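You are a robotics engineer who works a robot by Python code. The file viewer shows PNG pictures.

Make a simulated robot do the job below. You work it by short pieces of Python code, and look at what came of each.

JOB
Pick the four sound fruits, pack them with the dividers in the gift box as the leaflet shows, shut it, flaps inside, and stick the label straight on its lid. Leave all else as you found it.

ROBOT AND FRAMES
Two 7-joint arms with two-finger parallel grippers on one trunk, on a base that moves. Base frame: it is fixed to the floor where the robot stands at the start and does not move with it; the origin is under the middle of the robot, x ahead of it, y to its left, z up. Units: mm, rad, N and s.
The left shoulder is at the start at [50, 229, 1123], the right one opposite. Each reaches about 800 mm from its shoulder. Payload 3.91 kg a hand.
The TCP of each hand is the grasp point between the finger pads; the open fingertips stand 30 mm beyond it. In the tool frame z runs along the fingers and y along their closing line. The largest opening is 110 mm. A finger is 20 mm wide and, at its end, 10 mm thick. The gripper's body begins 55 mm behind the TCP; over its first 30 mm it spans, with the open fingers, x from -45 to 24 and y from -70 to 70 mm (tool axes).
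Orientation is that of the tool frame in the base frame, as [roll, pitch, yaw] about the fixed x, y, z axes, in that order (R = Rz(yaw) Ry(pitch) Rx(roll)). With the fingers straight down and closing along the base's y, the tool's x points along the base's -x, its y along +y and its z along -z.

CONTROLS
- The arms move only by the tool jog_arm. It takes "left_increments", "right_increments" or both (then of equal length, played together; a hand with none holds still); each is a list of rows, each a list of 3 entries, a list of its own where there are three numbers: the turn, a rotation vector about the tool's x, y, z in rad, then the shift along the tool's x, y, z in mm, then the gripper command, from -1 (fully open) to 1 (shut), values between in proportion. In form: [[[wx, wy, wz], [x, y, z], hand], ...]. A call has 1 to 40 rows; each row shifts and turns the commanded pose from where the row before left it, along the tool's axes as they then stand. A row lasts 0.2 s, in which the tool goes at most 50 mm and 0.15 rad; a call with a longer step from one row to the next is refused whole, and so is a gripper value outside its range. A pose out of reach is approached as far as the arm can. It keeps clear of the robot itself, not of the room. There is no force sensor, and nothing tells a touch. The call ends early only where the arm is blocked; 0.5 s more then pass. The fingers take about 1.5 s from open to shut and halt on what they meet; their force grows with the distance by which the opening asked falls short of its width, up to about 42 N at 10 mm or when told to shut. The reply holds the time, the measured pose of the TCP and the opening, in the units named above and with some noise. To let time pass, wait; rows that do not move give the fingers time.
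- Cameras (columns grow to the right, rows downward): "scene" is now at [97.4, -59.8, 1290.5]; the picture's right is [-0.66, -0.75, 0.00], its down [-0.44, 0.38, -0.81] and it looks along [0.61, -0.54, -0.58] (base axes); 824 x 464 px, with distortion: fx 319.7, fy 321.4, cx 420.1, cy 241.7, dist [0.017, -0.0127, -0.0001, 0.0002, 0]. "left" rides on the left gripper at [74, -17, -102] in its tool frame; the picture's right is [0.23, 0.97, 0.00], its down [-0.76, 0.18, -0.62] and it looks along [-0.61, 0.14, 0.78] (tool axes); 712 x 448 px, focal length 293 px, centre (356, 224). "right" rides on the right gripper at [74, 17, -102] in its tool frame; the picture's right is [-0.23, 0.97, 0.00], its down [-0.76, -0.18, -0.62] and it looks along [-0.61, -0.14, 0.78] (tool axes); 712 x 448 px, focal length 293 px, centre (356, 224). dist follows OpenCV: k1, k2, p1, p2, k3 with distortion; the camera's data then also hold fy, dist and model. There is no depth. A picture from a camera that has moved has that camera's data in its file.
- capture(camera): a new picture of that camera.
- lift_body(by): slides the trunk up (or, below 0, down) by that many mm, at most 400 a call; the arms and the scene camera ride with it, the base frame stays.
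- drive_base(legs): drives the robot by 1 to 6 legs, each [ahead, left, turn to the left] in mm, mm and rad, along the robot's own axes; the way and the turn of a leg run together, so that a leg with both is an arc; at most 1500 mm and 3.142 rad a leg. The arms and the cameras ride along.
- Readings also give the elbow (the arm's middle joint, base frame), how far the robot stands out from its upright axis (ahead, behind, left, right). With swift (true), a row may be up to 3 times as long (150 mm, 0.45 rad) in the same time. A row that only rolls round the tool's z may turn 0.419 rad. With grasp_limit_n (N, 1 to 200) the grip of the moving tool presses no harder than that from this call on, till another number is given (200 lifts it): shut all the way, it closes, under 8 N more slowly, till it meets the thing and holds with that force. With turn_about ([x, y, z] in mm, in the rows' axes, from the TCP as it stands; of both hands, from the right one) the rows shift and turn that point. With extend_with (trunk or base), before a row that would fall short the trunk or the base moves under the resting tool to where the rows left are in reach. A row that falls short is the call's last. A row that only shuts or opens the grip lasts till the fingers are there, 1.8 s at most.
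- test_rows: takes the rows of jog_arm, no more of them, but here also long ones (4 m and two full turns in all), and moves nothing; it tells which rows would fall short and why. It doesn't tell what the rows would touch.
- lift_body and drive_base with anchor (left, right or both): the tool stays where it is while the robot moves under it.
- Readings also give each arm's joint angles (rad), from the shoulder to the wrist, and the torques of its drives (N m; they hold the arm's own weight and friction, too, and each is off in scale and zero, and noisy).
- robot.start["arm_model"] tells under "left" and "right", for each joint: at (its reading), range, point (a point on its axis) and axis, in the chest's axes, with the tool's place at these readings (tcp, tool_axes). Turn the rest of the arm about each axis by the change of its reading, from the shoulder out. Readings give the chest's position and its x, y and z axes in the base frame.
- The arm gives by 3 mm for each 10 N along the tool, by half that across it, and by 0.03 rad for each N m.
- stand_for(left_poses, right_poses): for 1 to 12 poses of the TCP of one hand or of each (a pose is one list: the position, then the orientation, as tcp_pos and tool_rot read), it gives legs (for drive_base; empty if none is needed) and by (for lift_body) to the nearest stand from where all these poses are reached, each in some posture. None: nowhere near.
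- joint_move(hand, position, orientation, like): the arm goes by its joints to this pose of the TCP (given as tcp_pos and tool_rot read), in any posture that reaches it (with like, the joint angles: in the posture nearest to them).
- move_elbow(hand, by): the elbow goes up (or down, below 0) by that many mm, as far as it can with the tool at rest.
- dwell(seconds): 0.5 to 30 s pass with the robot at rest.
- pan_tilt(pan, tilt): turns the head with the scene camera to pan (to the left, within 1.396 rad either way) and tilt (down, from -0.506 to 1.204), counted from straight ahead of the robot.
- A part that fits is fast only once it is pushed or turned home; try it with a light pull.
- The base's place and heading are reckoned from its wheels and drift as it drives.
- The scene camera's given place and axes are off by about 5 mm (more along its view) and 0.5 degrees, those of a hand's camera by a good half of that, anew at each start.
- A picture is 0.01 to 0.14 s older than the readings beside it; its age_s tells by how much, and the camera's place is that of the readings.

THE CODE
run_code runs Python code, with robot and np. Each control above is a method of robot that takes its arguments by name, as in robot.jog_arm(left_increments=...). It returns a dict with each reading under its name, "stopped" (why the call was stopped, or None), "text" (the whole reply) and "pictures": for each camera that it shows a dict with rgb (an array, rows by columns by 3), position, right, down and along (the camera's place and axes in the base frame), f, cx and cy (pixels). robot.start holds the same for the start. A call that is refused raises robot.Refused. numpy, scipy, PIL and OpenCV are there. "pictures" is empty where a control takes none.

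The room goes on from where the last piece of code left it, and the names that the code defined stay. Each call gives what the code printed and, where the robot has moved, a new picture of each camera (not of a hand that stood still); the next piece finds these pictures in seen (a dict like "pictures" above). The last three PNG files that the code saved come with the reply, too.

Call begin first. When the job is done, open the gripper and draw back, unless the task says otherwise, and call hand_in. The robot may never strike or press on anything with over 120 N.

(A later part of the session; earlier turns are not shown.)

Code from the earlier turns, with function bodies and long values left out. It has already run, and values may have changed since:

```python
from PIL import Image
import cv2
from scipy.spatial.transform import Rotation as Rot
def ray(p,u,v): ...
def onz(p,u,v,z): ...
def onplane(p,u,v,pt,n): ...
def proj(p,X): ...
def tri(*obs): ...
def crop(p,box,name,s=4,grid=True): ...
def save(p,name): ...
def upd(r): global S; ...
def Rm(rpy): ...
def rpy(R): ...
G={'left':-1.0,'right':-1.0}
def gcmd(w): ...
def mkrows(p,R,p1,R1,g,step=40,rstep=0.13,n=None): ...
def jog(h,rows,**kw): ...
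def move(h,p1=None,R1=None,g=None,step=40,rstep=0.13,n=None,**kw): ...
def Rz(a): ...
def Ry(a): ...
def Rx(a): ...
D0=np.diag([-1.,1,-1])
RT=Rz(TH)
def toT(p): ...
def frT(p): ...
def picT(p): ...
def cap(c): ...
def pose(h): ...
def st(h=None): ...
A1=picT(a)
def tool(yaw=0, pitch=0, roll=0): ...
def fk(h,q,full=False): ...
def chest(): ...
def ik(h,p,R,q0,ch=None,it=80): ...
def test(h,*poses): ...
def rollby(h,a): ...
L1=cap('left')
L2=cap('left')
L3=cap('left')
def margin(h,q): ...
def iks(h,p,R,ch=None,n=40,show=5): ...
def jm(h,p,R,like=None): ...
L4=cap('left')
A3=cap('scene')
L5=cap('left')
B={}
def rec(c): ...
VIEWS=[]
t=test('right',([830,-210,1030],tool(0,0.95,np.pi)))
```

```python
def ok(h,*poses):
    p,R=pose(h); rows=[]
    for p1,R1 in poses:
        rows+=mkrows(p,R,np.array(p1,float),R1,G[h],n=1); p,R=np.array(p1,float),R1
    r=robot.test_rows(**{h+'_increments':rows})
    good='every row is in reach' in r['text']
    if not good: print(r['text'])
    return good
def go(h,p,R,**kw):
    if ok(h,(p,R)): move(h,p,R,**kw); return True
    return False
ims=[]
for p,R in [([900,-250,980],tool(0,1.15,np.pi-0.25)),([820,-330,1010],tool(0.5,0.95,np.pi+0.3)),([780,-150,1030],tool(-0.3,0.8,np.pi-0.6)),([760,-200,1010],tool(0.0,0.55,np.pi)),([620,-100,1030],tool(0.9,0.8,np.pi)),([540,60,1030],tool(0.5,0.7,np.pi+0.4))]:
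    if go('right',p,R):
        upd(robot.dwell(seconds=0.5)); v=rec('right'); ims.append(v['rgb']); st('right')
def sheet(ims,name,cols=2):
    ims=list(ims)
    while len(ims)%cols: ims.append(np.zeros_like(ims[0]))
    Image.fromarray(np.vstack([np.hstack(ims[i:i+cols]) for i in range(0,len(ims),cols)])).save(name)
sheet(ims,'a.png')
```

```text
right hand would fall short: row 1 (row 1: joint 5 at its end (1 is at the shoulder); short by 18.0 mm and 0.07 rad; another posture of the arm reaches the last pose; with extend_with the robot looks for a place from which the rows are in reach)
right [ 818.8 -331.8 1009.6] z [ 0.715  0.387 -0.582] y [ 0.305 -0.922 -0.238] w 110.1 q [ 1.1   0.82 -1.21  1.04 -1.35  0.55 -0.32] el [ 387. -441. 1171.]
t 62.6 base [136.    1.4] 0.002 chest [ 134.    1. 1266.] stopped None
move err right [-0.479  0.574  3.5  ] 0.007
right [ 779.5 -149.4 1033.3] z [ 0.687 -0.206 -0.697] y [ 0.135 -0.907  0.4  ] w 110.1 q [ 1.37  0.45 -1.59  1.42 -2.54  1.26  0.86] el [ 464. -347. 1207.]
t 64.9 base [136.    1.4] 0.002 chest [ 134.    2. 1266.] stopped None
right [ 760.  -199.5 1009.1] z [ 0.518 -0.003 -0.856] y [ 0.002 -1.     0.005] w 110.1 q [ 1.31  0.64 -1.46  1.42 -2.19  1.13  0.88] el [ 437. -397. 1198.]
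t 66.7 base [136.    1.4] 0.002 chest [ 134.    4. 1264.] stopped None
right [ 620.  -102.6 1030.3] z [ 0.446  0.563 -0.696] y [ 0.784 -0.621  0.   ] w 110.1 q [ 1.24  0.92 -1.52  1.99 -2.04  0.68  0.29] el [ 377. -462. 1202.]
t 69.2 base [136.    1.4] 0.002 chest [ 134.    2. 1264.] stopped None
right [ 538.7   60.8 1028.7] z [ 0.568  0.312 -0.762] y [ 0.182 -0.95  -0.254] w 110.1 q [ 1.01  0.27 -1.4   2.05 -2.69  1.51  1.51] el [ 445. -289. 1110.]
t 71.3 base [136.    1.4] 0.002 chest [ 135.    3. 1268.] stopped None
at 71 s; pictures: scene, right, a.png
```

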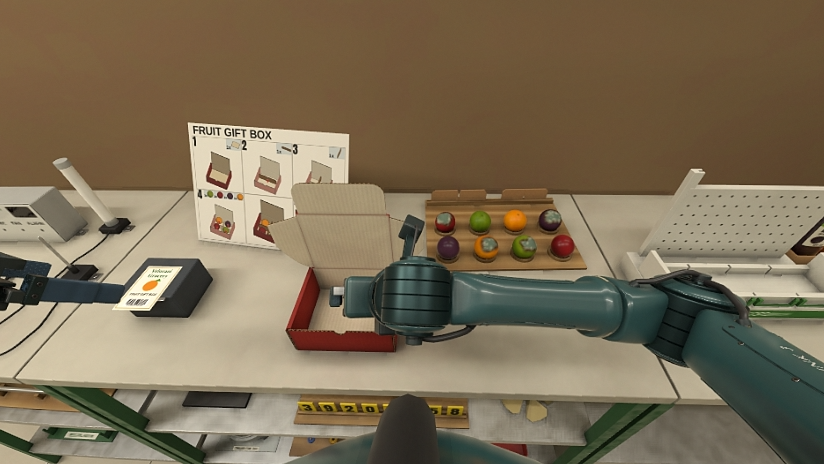

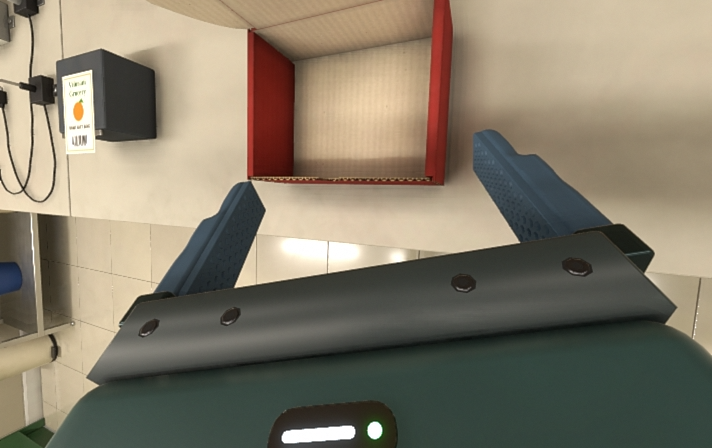

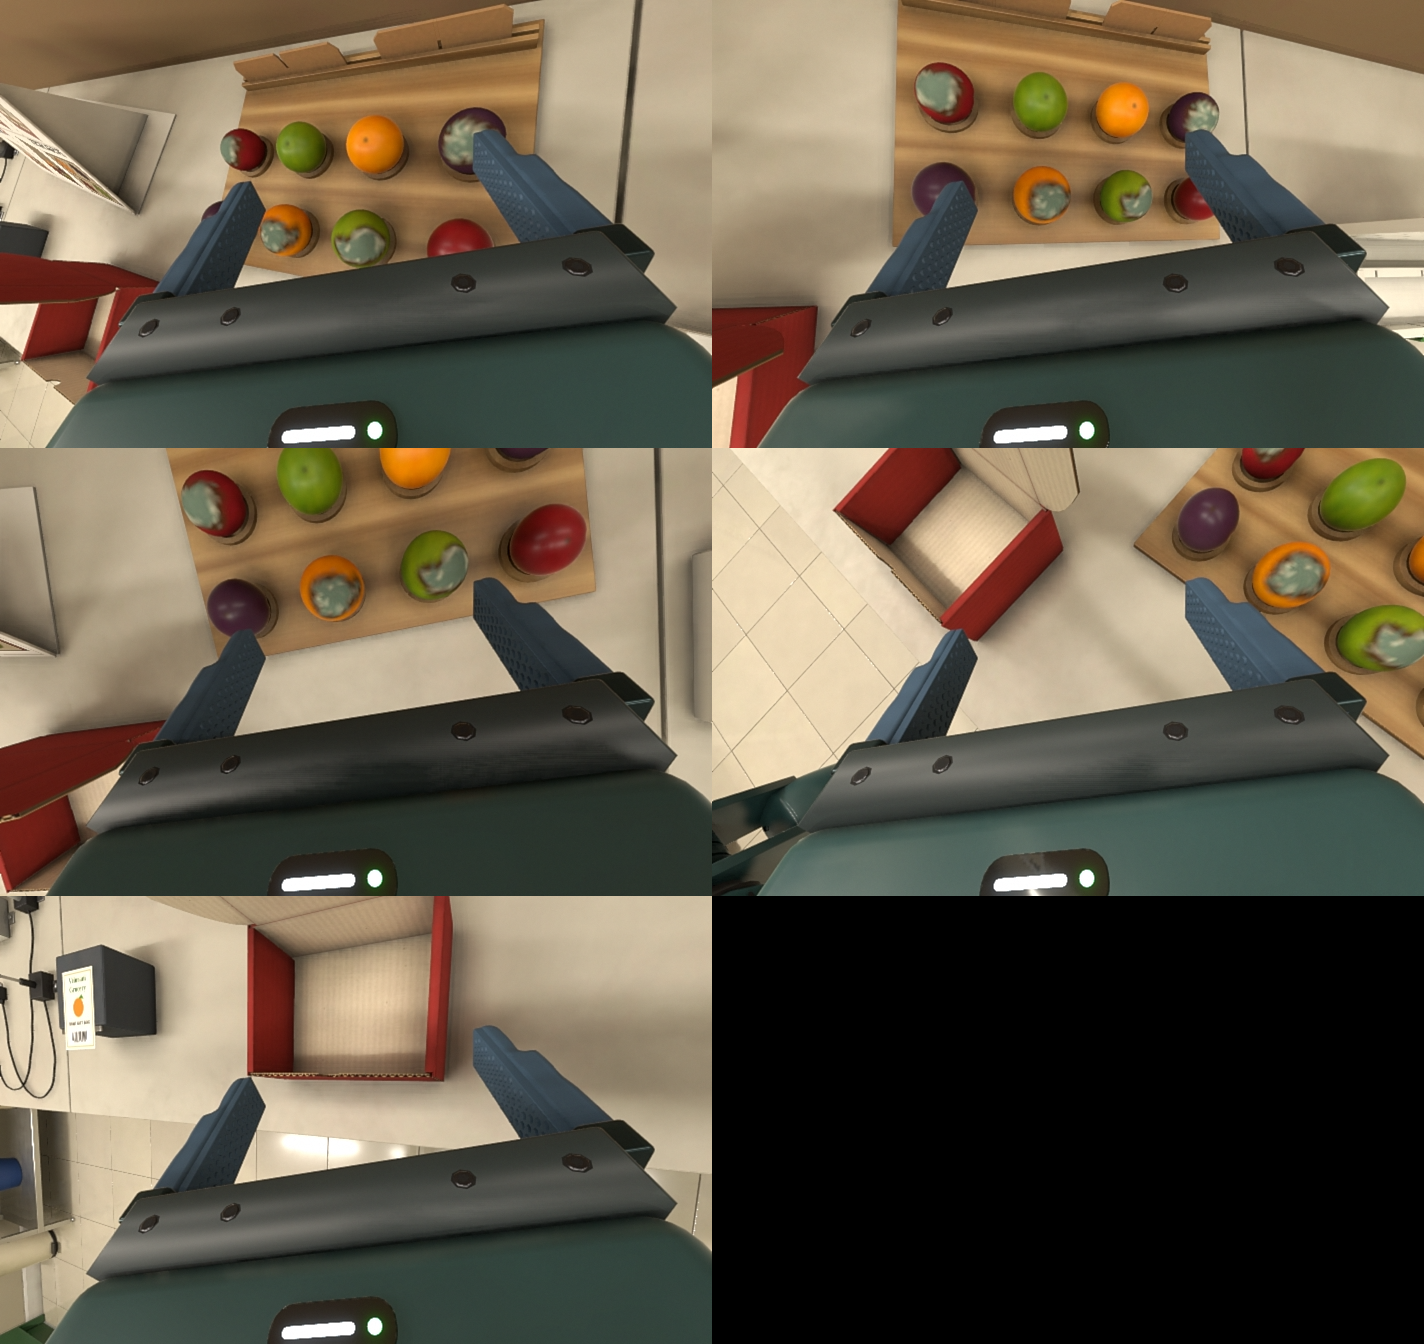

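```python
ims=[]
for p,R in [([560,120,1000],tool(0.2,0.75,np.pi-0.7)),([600,60,1000],tool(1.3,0.55,np.pi)),([560,-50,960],tool(0.8,1.15,np.pi))]:
    if go('right',p,R):
        upd(robot.dwell(seconds=0.5)); v=rec('right'); ims.append(v['rgb']); st('right')
go('right',[560,-300,1100],tool(0.3,0.7,np.pi))
for p,R in [([580,330,1020],tool(-0.9,0.75,np.pi)),([590,250,1000],tool(-1.3,0.5,np.pi)),([540,180,1000],tool(-0.2,0.75,np.pi+0.6))]:
    if go('left',p,R):
        upd(robot.dwell(seconds=0.5)); v=rec('left'); ims.append(v['rgb']); st('left')
go('left',[500,400,1120],tool(-0.3,0.6,np.pi))
rec('scene')
sheet(ims,'a.png'); print([(i,v['cam']) for i,v in enumerate(VIEWS)])
```

```text
right [ 560.8  121.4 1000.3] z [ 0.667  0.132 -0.734] y [ 0.614 -0.656  0.439] w 110.1 q [ 1.25 -0.02 -1.7   1.72 -2.66  1.53  0.92] el [ 480. -202. 1168.]
t 73.7 base [136.    1.4] 0.002 chest [ 135.    3. 1268.] stopped None
right [ 601.1   59.4 1001.1] z [ 0.142  0.506 -0.851] y [ 0.963 -0.27   0.001] w 110.1 q [ 1.29  0.36 -1.55  1.64 -1.82  0.96 -0.02] el [ 470. -315. 1186.]
t 75.8 base [136.    1.4] 0.002 chest [ 135.    3. 1266.] stopped None
right [558.3 -51.4 959.5] z [ 0.636  0.654 -0.408] y [ 0.717 -0.697  0.   ] w 110.1 q [ 0.3   0.73 -0.93  2.07 -2.86  0.51  0.42] el [ 265. -421. 1035.]
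t 78.0 base [136.    1.4] 0.002 chest [ 135.    2. 1266.] stopped None
move err right [1.293 4.695 0.1  ] 0.004
left [ 582.4  329.6 1022.1] z [ 0.425 -0.529 -0.734] y [-0.783 -0.622 -0.006] w 109.8 q [ 1.05  1.47 -1.35  1.9  -1.22  0.67 -0.75] el [ 231.  538. 1247.]
t 82.2 base [136.    1.4] 0.002 chest [ 134.    3. 1266.] stopped None
left [ 590.5  249.4 1001.2] z [ 0.128 -0.467 -0.875] y [-0.965 -0.264 -0.001] w 109.8 q [ 1.15  1.14 -1.38  1.8  -1.44  1.03 -0.76] el [ 319.  506. 1215.]
t 84.0 base [136.    1.4] 0.002 chest [ 132.    3. 1272.] stopped None
left [540.3 180.5 998.2] z [ 0.668 -0.139 -0.731] y [-0.572 -0.724 -0.385] w 109.8 q [ 0.92  1.06 -1.41  2.39 -2.79  1.22  0.66] el [ 321.  493. 1165.]
t 86.0 base [136.    1.4] 0.002 chest [ 134.    3. 1265.] stopped None
move err left [-3.763  1.515  2.5  ] 0.003
[(0, 'left'), (1, 'left'), (2, 'left'), (3, 'left'), (4, 'left'), (5, 'scene'), (6, 'left'), (7, 'right'), (8, 'right'), (9, 'right'), (10, 'right'), (11, 'right'), (12, 'right'), (13, 'right'), (14, 'right'), (15, 'right'), (16, 'right'), (17, 'left'), (18, 'left'), (19, 'left'), (20, 'scene')]
at 88 s; pictures: scene, right, left, a.png
```

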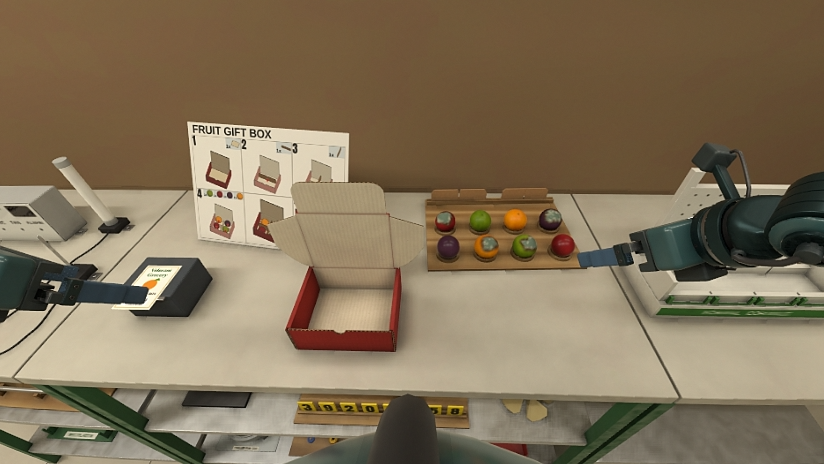

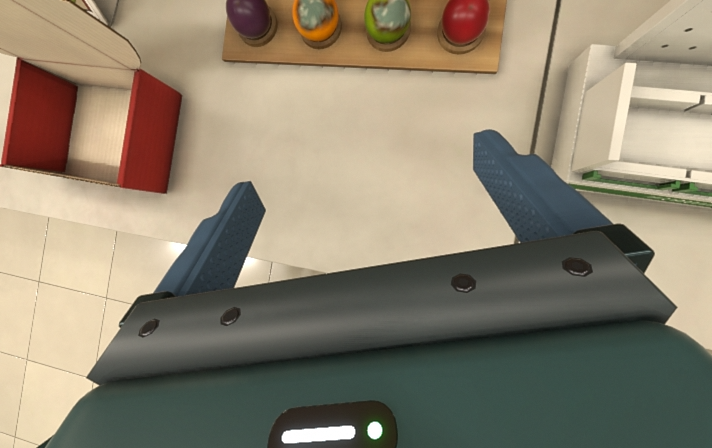

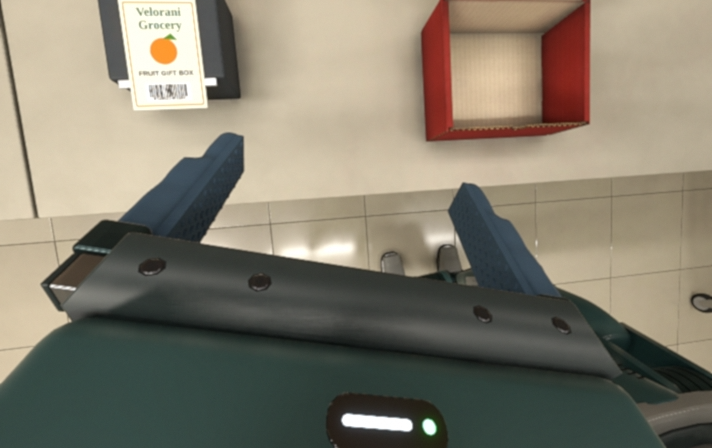

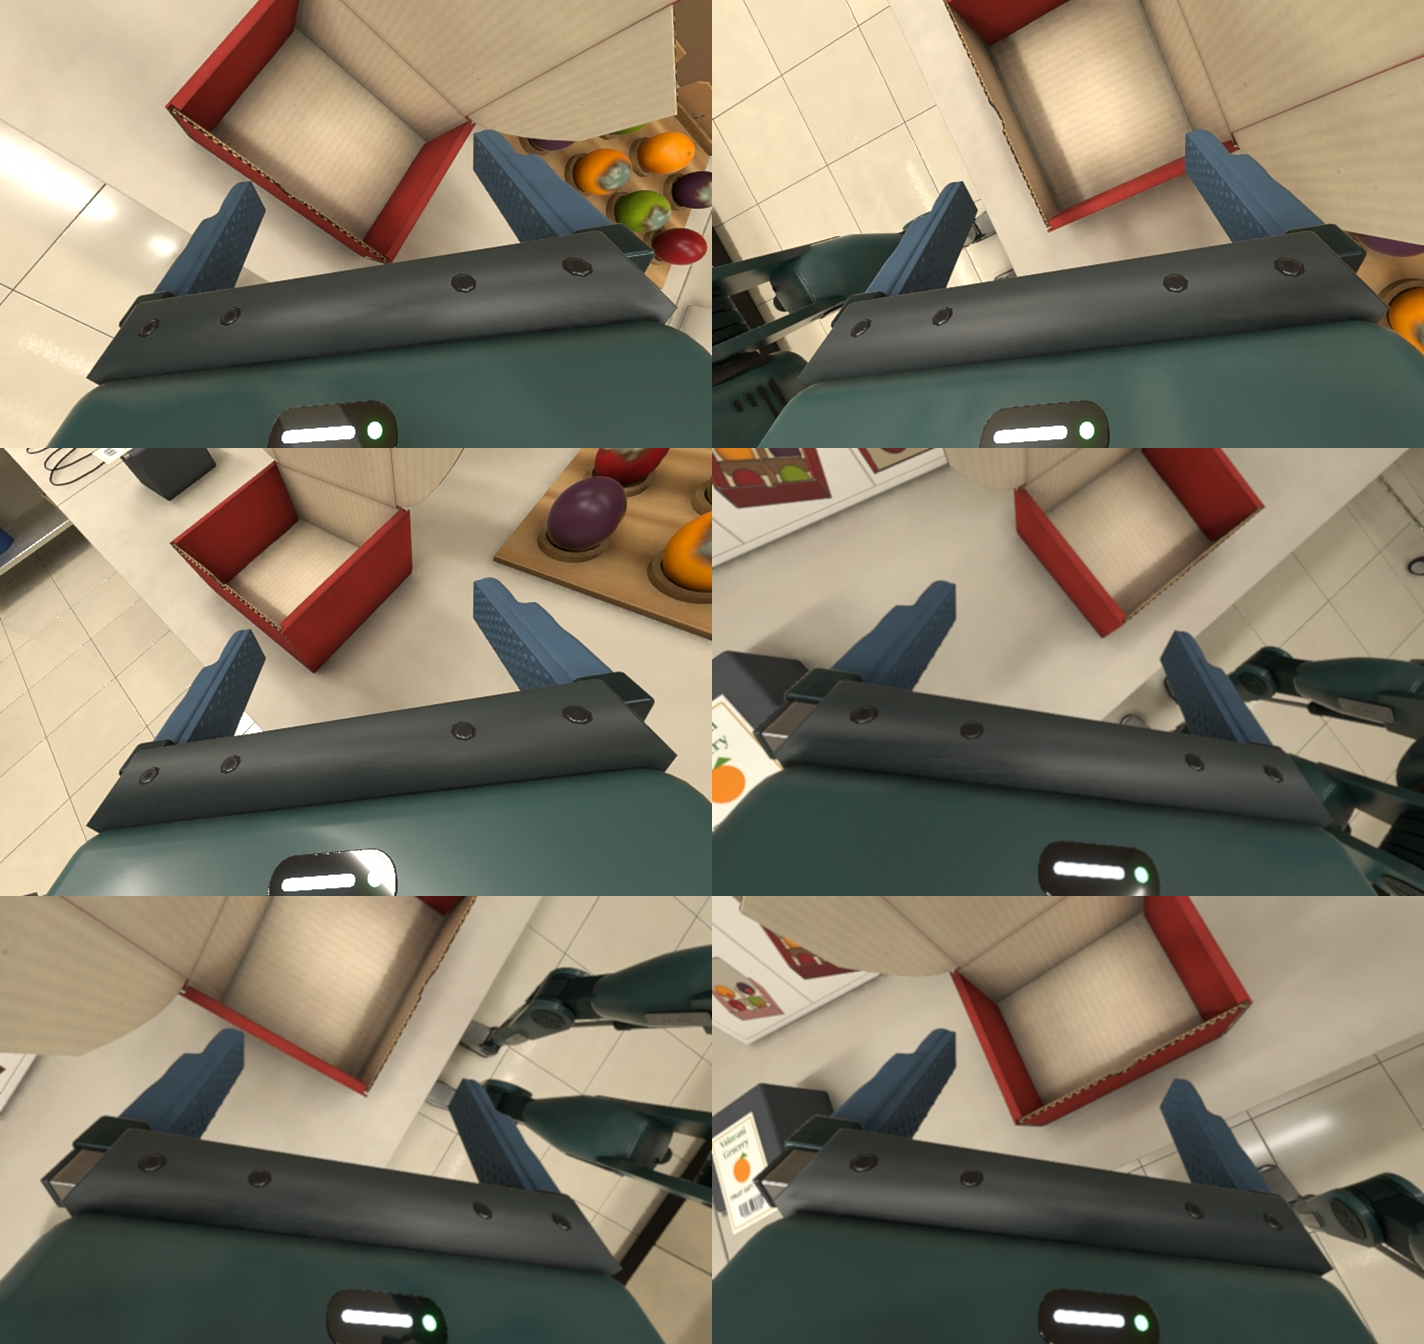

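```python
from PIL import ImageDraw
OB={
3:dict(BLt=(528.5,80),BRt=(658,122),FLt=(492,203.5),FRt=(621,232.5),BLb=(494.5,97.5),labFL=(214,97),labFR=(285,115),labBR=(306,11)),
2:dict(labFL=(267,143),labFR=(362,167.5),labBR=(397,20.5),FLb=(571,258),BLb=(610,130),FLt=(638,277),BLt=(692,115)),
4:dict(BLt=(253.5,43.5),BRt=(488.5,42.5),FLt=(271.5,237)),
6:dict(labFL=(145,102),labFR=(215,100),FLt=(419,133),FRt=(571,116),BLb=(414,31)),
17:dict(BLt=(303,41),FLt=(407,180),FLb=(392,190),BLb=(305,83),FRt=(552,59)),
18:dict(BLt=(181,97),FLt=(366,200)),
19:dict(BLt=(240,75),FLt=(306,227),FRt=(540,107)),
7:dict(BRt=(137,175),BRb=(179,187),FRt=(128,287),FLt=(15,286),BLt=(24,184),trFL=(214,151),trFR=(460,120),od=(348,13)),
8:dict(od=(433,163),ld=(338,183),lfB=(128,182),slA=(293,109),slB=(455,71)),
9:dict(od=(366,139),ld=(290,140),lfB=(175,114),slA=(290,71),slB=(439,41)),
10:dict(od=(421,105),ld=(331,93),trFL=(181,245),BRb=(105,307)),
11:dict(trFR=(596,142),lfB=(34,39)),
12:dict(FLt=(121,61),FRt=(232,181),BRt=(337,61),BRb=(351,100),FRb=(263,191),trFL=(423,97),ld=(666,34)),
13:dict(BLt=(248,29),FLt=(248,181),FRb=(445,185),labFL=(66,154),labFR=(95,152),labBR=(92,69)),
14:dict(FLt=(165,107),BRt=(473,122),od=(677,149)),
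15:dict(FRt=(339,230),BRt=(527,147)),
16:dict(FLt=(171,96),FRt=(283,184),FRb=(315,224),BRt=(409,62),BRb=(412,121),BLt=(276,13),trFL=(494,111)),
5:dict(BLt=(309,267.5),BRt=(399,268.5),FLt=(285.7,330.5),FRt=(394,333),FLb=(296.5,350),FRb=(395.5,352.3),trFL=(427.5,272),trFR=(587,270),labFL=(113,311),labFR=(151,311),labBR=(183,267)),
}
def patches(items,name,hw=8,s=9,cols=9):
    W=(2*hw+1)*s; rows=(len(items)+cols-1)//cols
    out=Image.new('RGB',(cols*(W+3),rows*(W+3)))
    for i,(p,u,v,lab) in enumerate(items):
        im=cv2.getRectSubPix(p['rgb'],(2*hw+1,2*hw+1),(float(u),float(v)))
        im=Image.fromarray(im).resize((W,W),Image.BICUBIC); d=ImageDraw.Draw(im); c=W/2
        d.ellipse([c-1.5,c-1.5,c+1.5,c+1.5],fill=(0,255,255))
        for k in range(-hw,hw+1,2):
            d.line([c+k*s,W-4,c+k*s,W],fill=(0,255,255)); d.line([0,c+k*s,4,c+k*s],fill=(0,255,255))
        d.text((2,2),lab,fill=(0,0,255)); out.paste(im,((i%cols)*(W+3),(i//cols)*(W+3)))
    out.save(name)
items=[(VIEWS[i],u,v,f'{i} {k}') for i,d in OB.items() for k,(u,v) in d.items()]
patches(items[:45],'a.png'); patches(items[45:],'b.png')
```

```text
at 88 s; pictures: a.png, b.png
```

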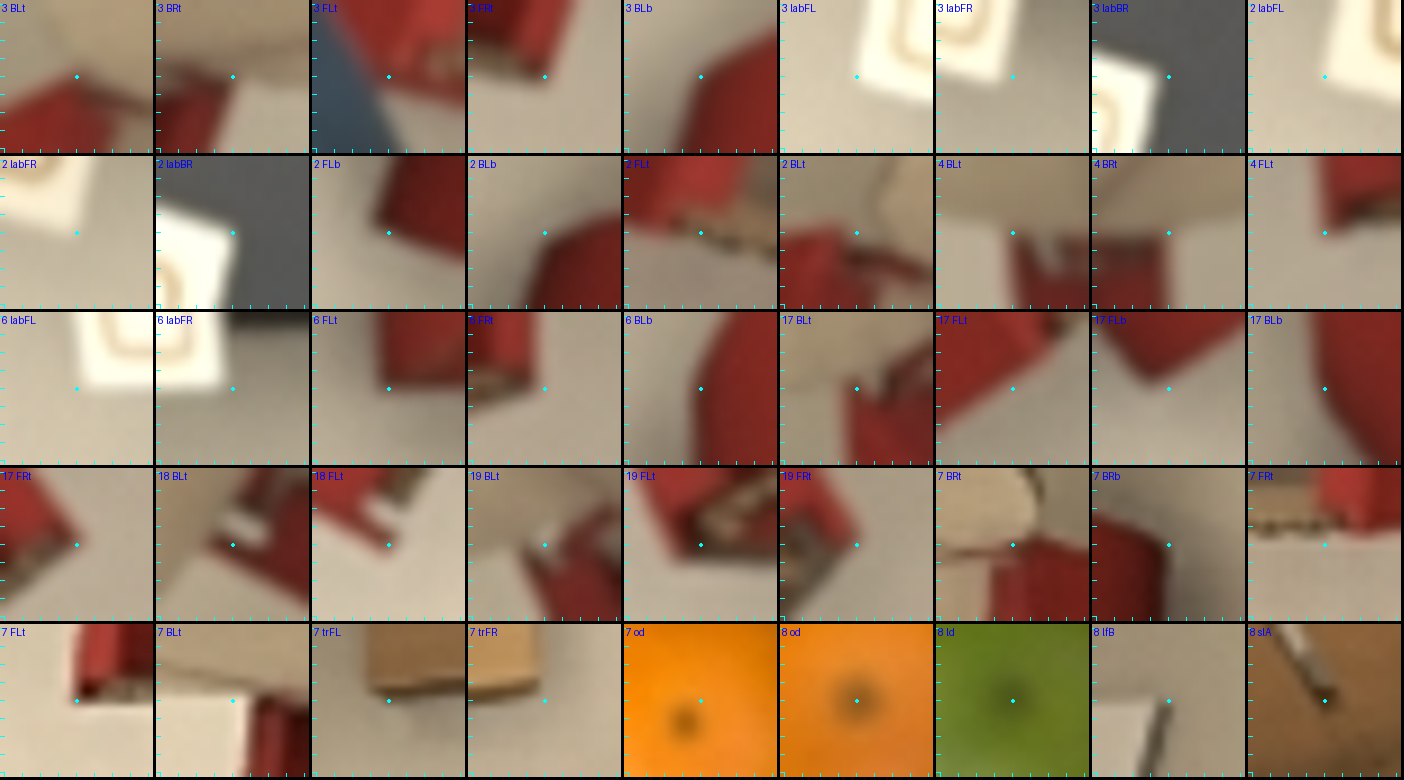

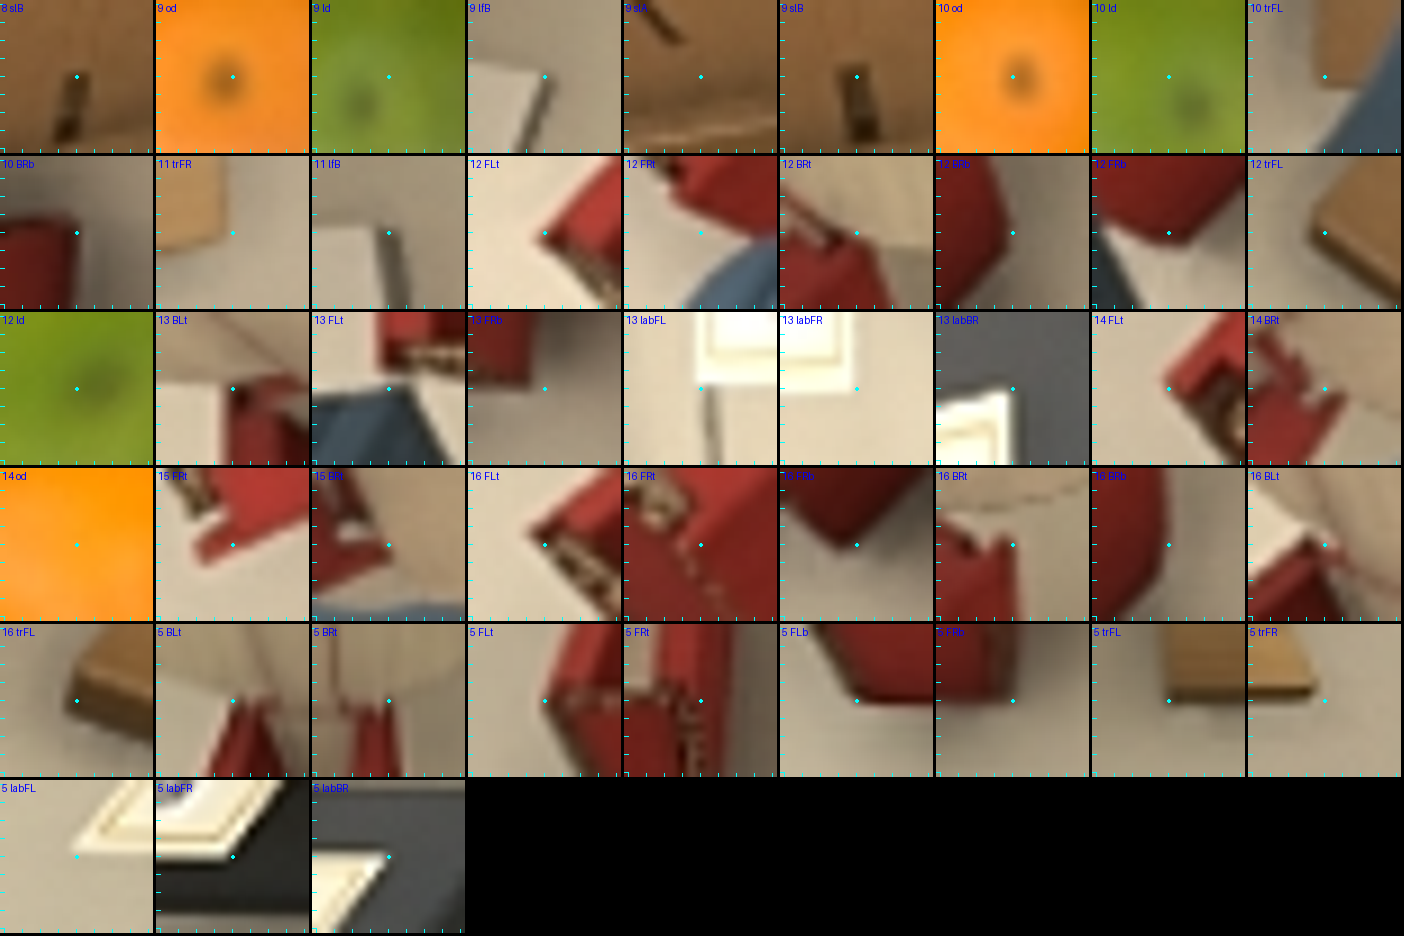

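```python
DC={3:dict(BRt=(.3,0),FLt=(-.5,.5),FRt=(.3,.8),labFL=(0,.7),labFR=(-1.2,.9),labBR=(-1,-.7)),
2:dict(labFL=(-.2,.5),labFR=(0,.3),labBR=(.3,0),FLb=(-2,-.7),BLb=(-.3,.5),FLt=None,BLt=(-2,-.8)),
4:dict(BLt=(-.5,0),FLt=(.3,.5)),
6:dict(labFL=(.9,.3),labFR=(-.6,.3),FLt=None,FRt=(-1,.6),BLb=(-.7,0)),
17:dict(BLt=(-1.6,0),FLt=(4,-4),FLb=(-2,-.4),BLb=(-.7,0),FRt=(1.2,-.5)),
18:dict(BLt=(-3,0),FLt=(0,1.2)),19:dict(BLt=(-2.8,.8),FLt=(-2.8,2),FRt=(.3,-.8)),
7:dict(BRt=(1.5,-.7),FRt=(3,-1),FLt=(-.6,.2),BLt=(2,-.7),trFL=(-2.2,-.4),trFR=(-.7,-1.4),od=(-1.8,2.5)),
8:dict(ld=(0,-.2),lfB=(-.8,0),slA=(.3,0),slB=(0,-.5)),
9:dict(od=(-.7,.5),ld=(-3,3),lfB=(0,-.3),slA=(-2.5,-4),slB=(-.6,-1.3)),
10:dict(od=(.9,.3),ld=(2.6,3.3),trFL=(-1.2,1.3),BRb=(0,-1.8)),11:dict(trFR=(-.5,.7),lfB=(-1.4,-.7)),
12:dict(FLt=(-.9,.6),FRt=(-3.6,-3.6),BRt=(1.5,1.2),BRb=(-.3,0),FRb=(.8,1.7),trFL=(-1.8,.6),ld=(2.4,-.4)),
13:dict(BLt=(-1.1,-.8),FLt=(-1.4,-2),FRb=(-1.5,0),labFL=(-.6,-.5),labFR=(-.3,.5),labBR=(-.2,.2)),
14:dict(FLt=(-.7,-.8),BRt=(2.5,.8),od=None),15:dict(FRt=(-3.5,2.3),BRt=(.5,1.6)),
16:dict(FLt=(-2,-1.3),FRt=(-1.5,.5),FRb=(-1.5,.6),BRt=(0,-.6),BRb=(-.3,1.5),BLt=(-1.5,-1),trFL=(-1.4,1.2)),
5:dict(FLt=(-.2,0),FRb=(0,.2),trFL=(-.4,.2),trFR=(-.8,-.3),labFL=(-.6,-.6),labFR=(-.4,.4),labBR=(0,-.4))}
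OBS=[]
for i,d in OB.items():
    for k,(u,v) in d.items():
        c=DC.get(i,{}).get(k,(0,0))
        if c is not None: OBS.append((i,k,u+c[0],v+c[1]))
from scipy.optimize import least_squares
def corr(p,x):
    q=dict(p); M=np.array([p['right'],p['down'],p['along']]).T
    u,_,vt=np.linalg.svd(M); M=u@vt
    q['position']=p['position']+M@x[:3]; M=M@Rot.from_rotvec(x[3:6]).as_matrix()
    q['right'],q['down'],q['along']=M.T
    return q
def BA(OBS,VIEWS):
    names=sorted({k for _,k,_,_ in OBS}); cams=['left','right','scene']
    X0=[tri(*[(VIEWS[i],u,v) for i,k,u,v in OBS if k==n])[0] for n in names]
    def res(x):
        C={c:x[6*j:6*j+6] for j,c in enumerate(cams)}; X=x[18:].reshape(-1,3)
        V={i:corr(VIEWS[i],C[VIEWS[i]['cam']]) for i in {o[0] for o in OBS}}
        r=[(proj(V[i],X[names.index(k)])-[u,v])/0.6 for i,k,u,v in OBS]
        pr=[C['left']/[3,3,3,.006,.006,.006],C['right']/[3,3,3,.006,.006,.006],C['scene']/[5,5,8,.009,.009,.009]]
        return np.r_[np.ravel(r),np.ravel(pr)]
    s=least_squares(res,np.r_[np.zeros(18),np.ravel(X0)],loss='soft_l1',f_scale=2,x_scale='jac')
    C={c:s.x[6*j:6*j+6] for j,c in enumerate(cams)}
    cov=np.linalg.inv(s.jac.T@s.jac); sd=np.sqrt(np.diag(cov))
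    for j,c in enumerate(cams): print(c,C[c][:3],C[c][3:]*1000,'sd',sd[6*j:6*j+3],sd[6*j+3:6*j+6]*1000)
    r=s.fun[:2*len(OBS)].reshape(-1,2)*0.6; print('rms',np.sqrt((r**2).mean()))
    for o,e in zip(OBS,r):
        if np.linalg.norm(e)>1.5: print(o[:2],e)
    LM={n:s.x[18+3*j:21+3*j] for j,n in enumerate(names)}
    for j,n in enumerate(names): print(n,LM[n].round(1),sd[18+3*j:21+3*j].round(1))
    return C,LM
CAL,LM=BA(OBS,VIEWS)
```

```text
left [ 0.264  0.832 -0.99 ] [-1.418  2.669  4.278] sd [0.545 0.609 0.612] [1.889 1.152 1.157]
right [-1.352  1.661  0.727] [-1.039 -0.369 -2.664] sd [0.507 0.59  0.509] [1.568 1.016 0.965]
scene [3.461 2.7   4.151] [-8.998  2.492 10.122] sd [1.987 3.436 1.369] [4.891 2.45  1.763]
rms 0.5898618712855672
(3, 'FLt') [ 2.039 -1.391]
(4, 'BLt') [-0.825 -1.269]
(4, 'BRt') [-1.38  -1.055]
BLb [725.7 237.4 819.2] [1.1 1.2 1.8]
BLt [725.  239.6 895.5] [0.4 0.4 0.5]
BRb [717.1  41.5 823.5] [0.5 0.8 1.2]
BRt [716.2  41.3 896.4] [0.5 0.4 0.6]
FLb [570.3 245.7 822.2] [0.6 0.8 1.2]
FLt [569.5 246.4 895.3] [0.4 0.4 0.6]
FRb [562.   47.3 824.2] [0.5 0.7 1.5]
FRt [561.6  47.7 896.2] [0.4 0.4 0.6]
labBR [732.7 519.  894.9] [0.7 0.5 0.9]
labFL [620.7 600.  895.1] [0.5 0.6 1. ]
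labFR [617.6 523.7 894.8] [0.5 0.5 0.9]
ld [ 913.4 -169.4  880.3] [0.6 0.5 0.8]
lfB [1006.8  152.7  820.2] [2.4 4.1 3.3]
od [ 913.5 -265.2  881. ] [0.6 0.5 0.9]
slA [1036.5 -118.8  851.6] [1.8 1.4 2.1]
slB [1034.5 -316.3  853.1] [1.4 0.6 1.6]
trFL [770.3 -21.1 823. ] [0.6 0.7 1.2]
trFR [ 769.5 -411.4  826.5] [0.7 1.  1.6]
at 88 s; pictures: none, as the robot has not moved
```

```python
def cap(c,raw=False):
    r=robot.capture(camera=c); p=picT(r['pictures'][c]); p['cam']=c
    return p if raw else corr(p,CAL[c])
V=[corr(v,CAL[v['cam']]) for v in VIEWS]
def rectify(p,o,ex,ey,w,h,s=4,name=None,grid=10):
    # picture of the plane o + a*ex + b*ey ; a in w=(a0,a1) to the right, b in h=(b0,b1) upward
    a=np.arange(w[0],w[1],1/s); b=np.arange(h[1],h[0],-1/s)
    A,Bb=np.meshgrid(a,b); X=np.array(o,float)+A[...,None]*np.array(ex,float)+Bb[...,None]*np.array(ey,float)
    uv=proj(p,X.reshape(-1,3)).reshape(2,*A.shape).astype(np.float32)
    im=Image.fromarray(cv2.remap(p['rgb'],uv[0],uv[1],cv2.INTER_CUBIC)); d=ImageDraw.Draw(im)
    if grid:
        for aa in range(int(np.ceil(w[0]/grid))*grid,int(w[1]),grid):
            x=(aa-w[0])*s
            if grid*s>=30 or aa%(2*grid)==0: d.text((x-8,0),str(aa),fill=(0,255,255))
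            for bb in range(int(np.ceil(h[0]/grid))*grid,int(h[1]),grid):
                y=(h[1]-bb)*s; d.ellipse([x-1,y-1,x+1,y+1],fill=(0,255,255))
        for bb in range(int(np.ceil(h[0]/grid))*grid,int(h[1]),grid):
            d.text((0,(h[1]-bb)*s-5),str(bb),fill=(0,255,255))
    if name: im.save(name)
    return np.array(im)
sheet([rectify(V[i],[1035,0,0],[0,-1,0],[0,0,1],(10,430),(810,900),3.4) for i in (8,9,10,20)],'a.png',1)
```

```text
at 88 s; pictures: a.png
```

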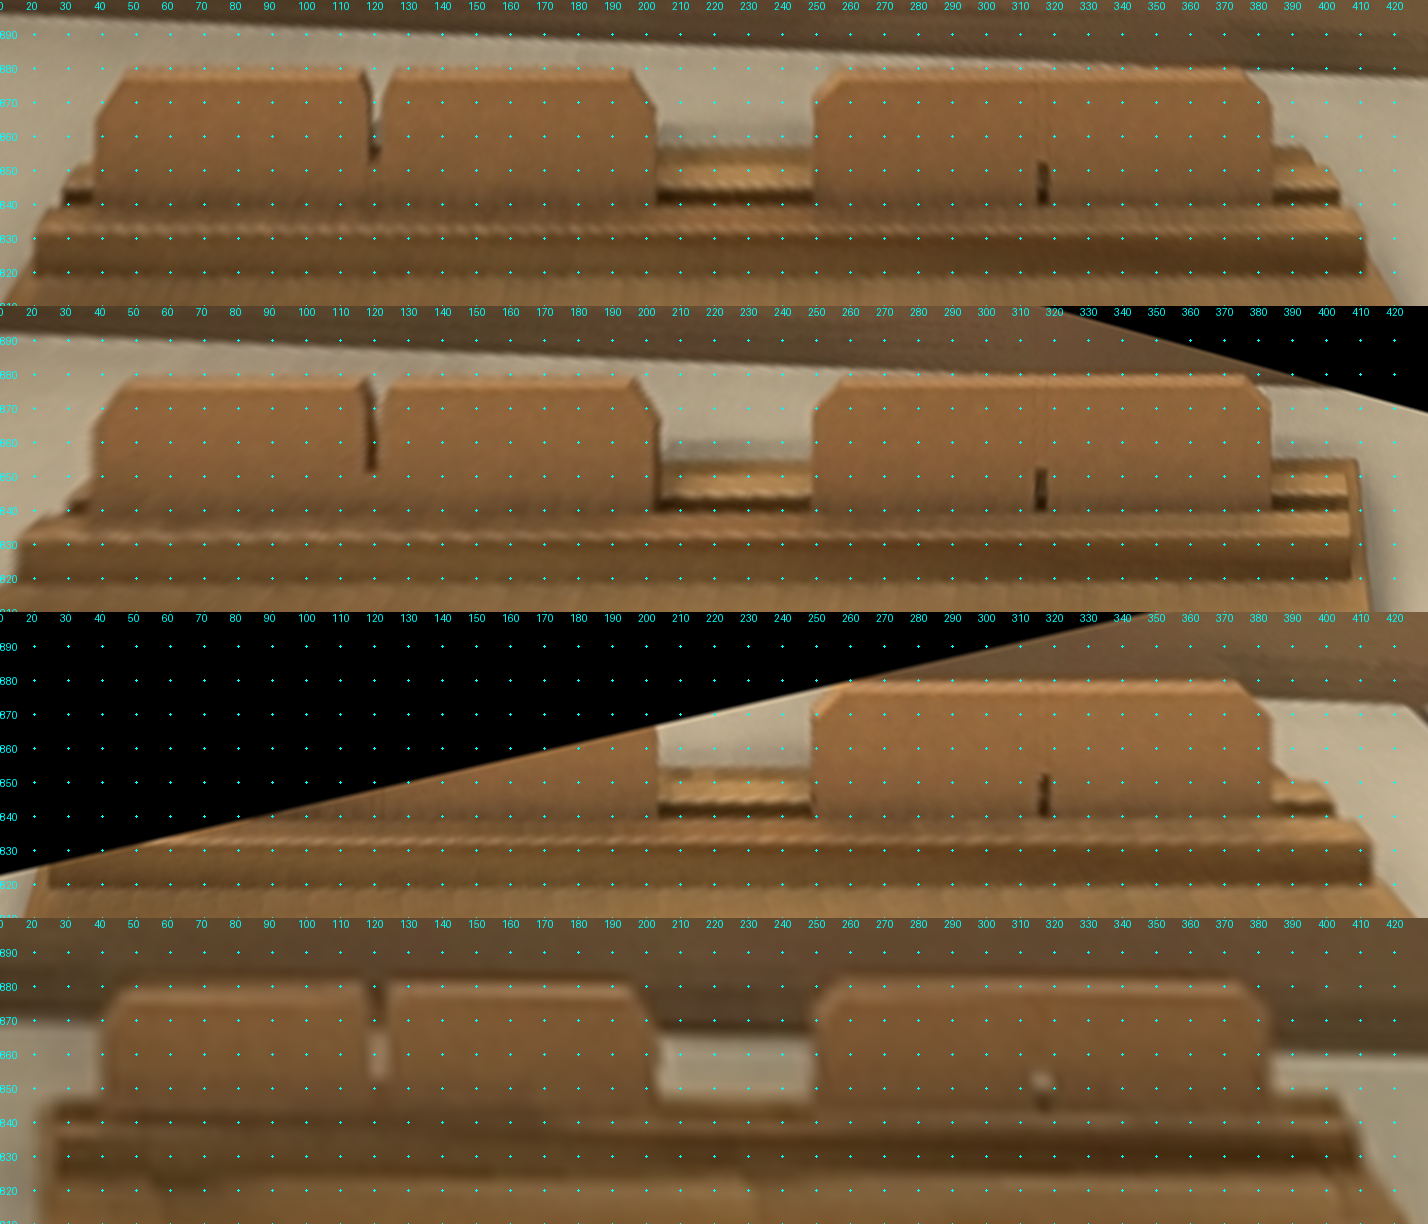

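```python
ZT=822
print('wall/table', [onz(V[8],*uv,ZT) for uv in [(130,122),(380,72),(560,27)]], [onz(V[8],*uv,ZT) for uv in [(130,112),(560,17)]])
print('edge',[onz(V[6],*uv,ZT) for uv in [(20,206),(400,181),(660,164)]],[onz(V[20],*uv,ZT) for uv in [(100,383),(500,393),(660,397)]])
q=np.array([1.5,0.5,-1.5,0.06,0,0,0]); t,R,pts,axs=fk('right',q,True); print(np.linalg.norm(pts[5]-pts[1]),np.linalg.norm(t-pts[5]))
for q4 in (0.04,0.2,0.3,0.4,0.5,0.6,0.8):
    q[3]=q4; t,R,pts,axs=fk('right',q,True); print(q4,round(np.linalg.norm(pts[5]-pts[1]),1),end='; ')
def P6(p,R): return [float(x) for x in np.r_[frT(p),rpy(RT@R)]]
for yaw in (np.pi/2,-np.pi/2):
    r=robot.stand_for(right_poses=[P6([1036,-120,885],tool(yaw)),P6([1036,-120,940],tool(yaw))]); print(r['text'])
r=robot.stand_for(right_poses=[P6([1036,-120,885],tool(np.pi/2)),P6([1036,-316,885],tool(np.pi/2)),P6([643,144,885],tool(np.pi/2))]); print(r['text'])
r=robot.stand_for(right_poses=[P6([913,-265,860],tool(0))]); print(r['text'])
```

```text
wall/table [array([1111.655,  157.532,  822.   ]), array([1086.834, -233.504,  822.   ]), array([1085.806, -457.846,  822.   ])] [array([1130.592,  159.397,  822.   ]), array([1100.473, -462.276,  822.   ])]
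edge [array([520.302, 816.993, 822.   ]), array([498.146, 282.657, 822.   ]), array([ 477.969, -199.444,  822.   ])] [array([507.499, 591.619, 822.   ]), array([ 479.935, -143.906,  822.   ]), array([ 469.613, -425.528,  822.   ])]
611.0254640564425 189.999999343141
0.04 610.8; 0.2 611.0; 0.3 609.2; 0.4 605.9; 0.5 601.0; 0.6 594.7; 0.8 577.5; legs: None
by: None
legs: None
by: None
legs: None
by: None
legs: [[0.0, -150.0, 0.0], [0.0, 0.0, 1.047]]
by: -200.0
at 88 s; pictures: scene
```

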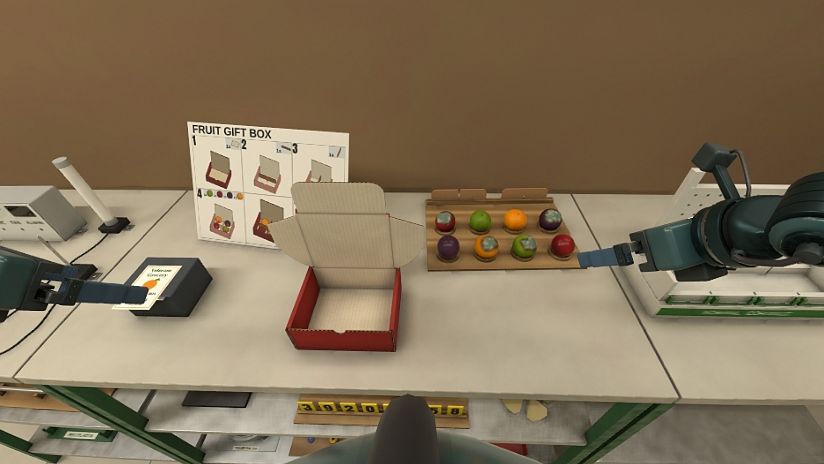

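```python
def lean(a,R): return Ry(-a)@R   # fingers lean toward +x
for th,bx,by in ((1.25,176,-200),(1.35,176,-215)):
    ch=(np.array([bx,by,1085.]),Rz(th)); print('shoulder',ch[0]+Rz(th)@[50,-229,0])
    for yaw in (np.pi/2,-np.pi/2):
        for y in (-135,-300):
            print(th,yaw,y); o=iks('right',[1036,y,888],lean(0.16,tool(yaw)),ch,n=12,show=2)
sheet([rectify(V[i],[0,0,856],[0,-1,0],[1,0,0],(10,430),(760,970),3.2) for i in (7,9,10,11)],'a.png',1)
```

```text
shoulder [ 409.084 -224.76  1085.   ]
1.25 1.5707963267948966 -135
0.49 [ 1.72  1.32 -1.94  0.46  1.74 -1.35 -1.19] [ 720. -226. 1092.]
0.47 [ 1.31  1.31 -1.1   0.45  1.29 -1.46 -1.19] [ 719. -227. 1069.]
1.25 1.5707963267948966 -300
0.53 [ 0.78  1.63 -1.02  0.49  1.78 -1.34 -1.45] [ 706. -316. 1093.]
0.52 [ 1.26  1.62 -1.39  0.49  1.67 -1.37 -1.44] [ 706. -317. 1087.]
1.25 -1.5707963267948966 -135
0.48 [ 1.58  0.88  1.66  0.45  1.5   1.38 -1.65] [ 705. -131. 1085.]
0.48 [ 1.41  1.32 -1.31  0.45  1.4  -1.43  1.95] [ 720. -228. 1075.]
1.25 -1.5707963267948966 -300
0.54 [ 2.09  1.19  2.04  0.49  0.67  1.2  -1.85] [ 717. -232. 1125.]
0.53 [ 1.77  1.15  1.8   0.49 -1.92 -1.3   1.2 ] [ 719. -213. 1103.]
shoulder [ 410.391 -216.366 1085.   ]
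1.35 1.5707963267948966 -135
0.52 [ 1.18  1.45 -1.07  0.5   1.39 -1.44 -1.18] [ 721. -230. 1073.]
0.52 [ 0.84  1.4  -0.43  0.5  -2.05  1.51  1.94] [ 720. -226. 1057.]
1.35 1.5707963267948966 -300
0.54 [2.45 1.3  1.88 0.5  0.45 1.17 1.32] [ 717. -238. 1131.]
0.53 [ 1.49  1.73 -1.61  0.5   1.66 -1.37 -1.46] [ 705. -314. 1087.]
1.35 -1.5707963267948966 -135
0.52 [ 1.17  1.45 -1.05  0.5   1.38 -1.44  1.96] [ 721. -230. 1073.]
0.52 [ 1.22  1.45 -1.13  0.5  -1.74  1.43 -1.18] [ 721. -231. 1075.]
1.35 -1.5707963267948966 -300
0.55 [ 0.08  1.78 -1.23  0.5  -0.41  1.16 -1.61] [ 711. -281. 1131.]
0.54 [ 2.32  1.29  1.85  0.5   0.61  1.19 -1.86] [ 718. -230. 1128.]
at 88 s; pictures: none, as the robot has not moved
```

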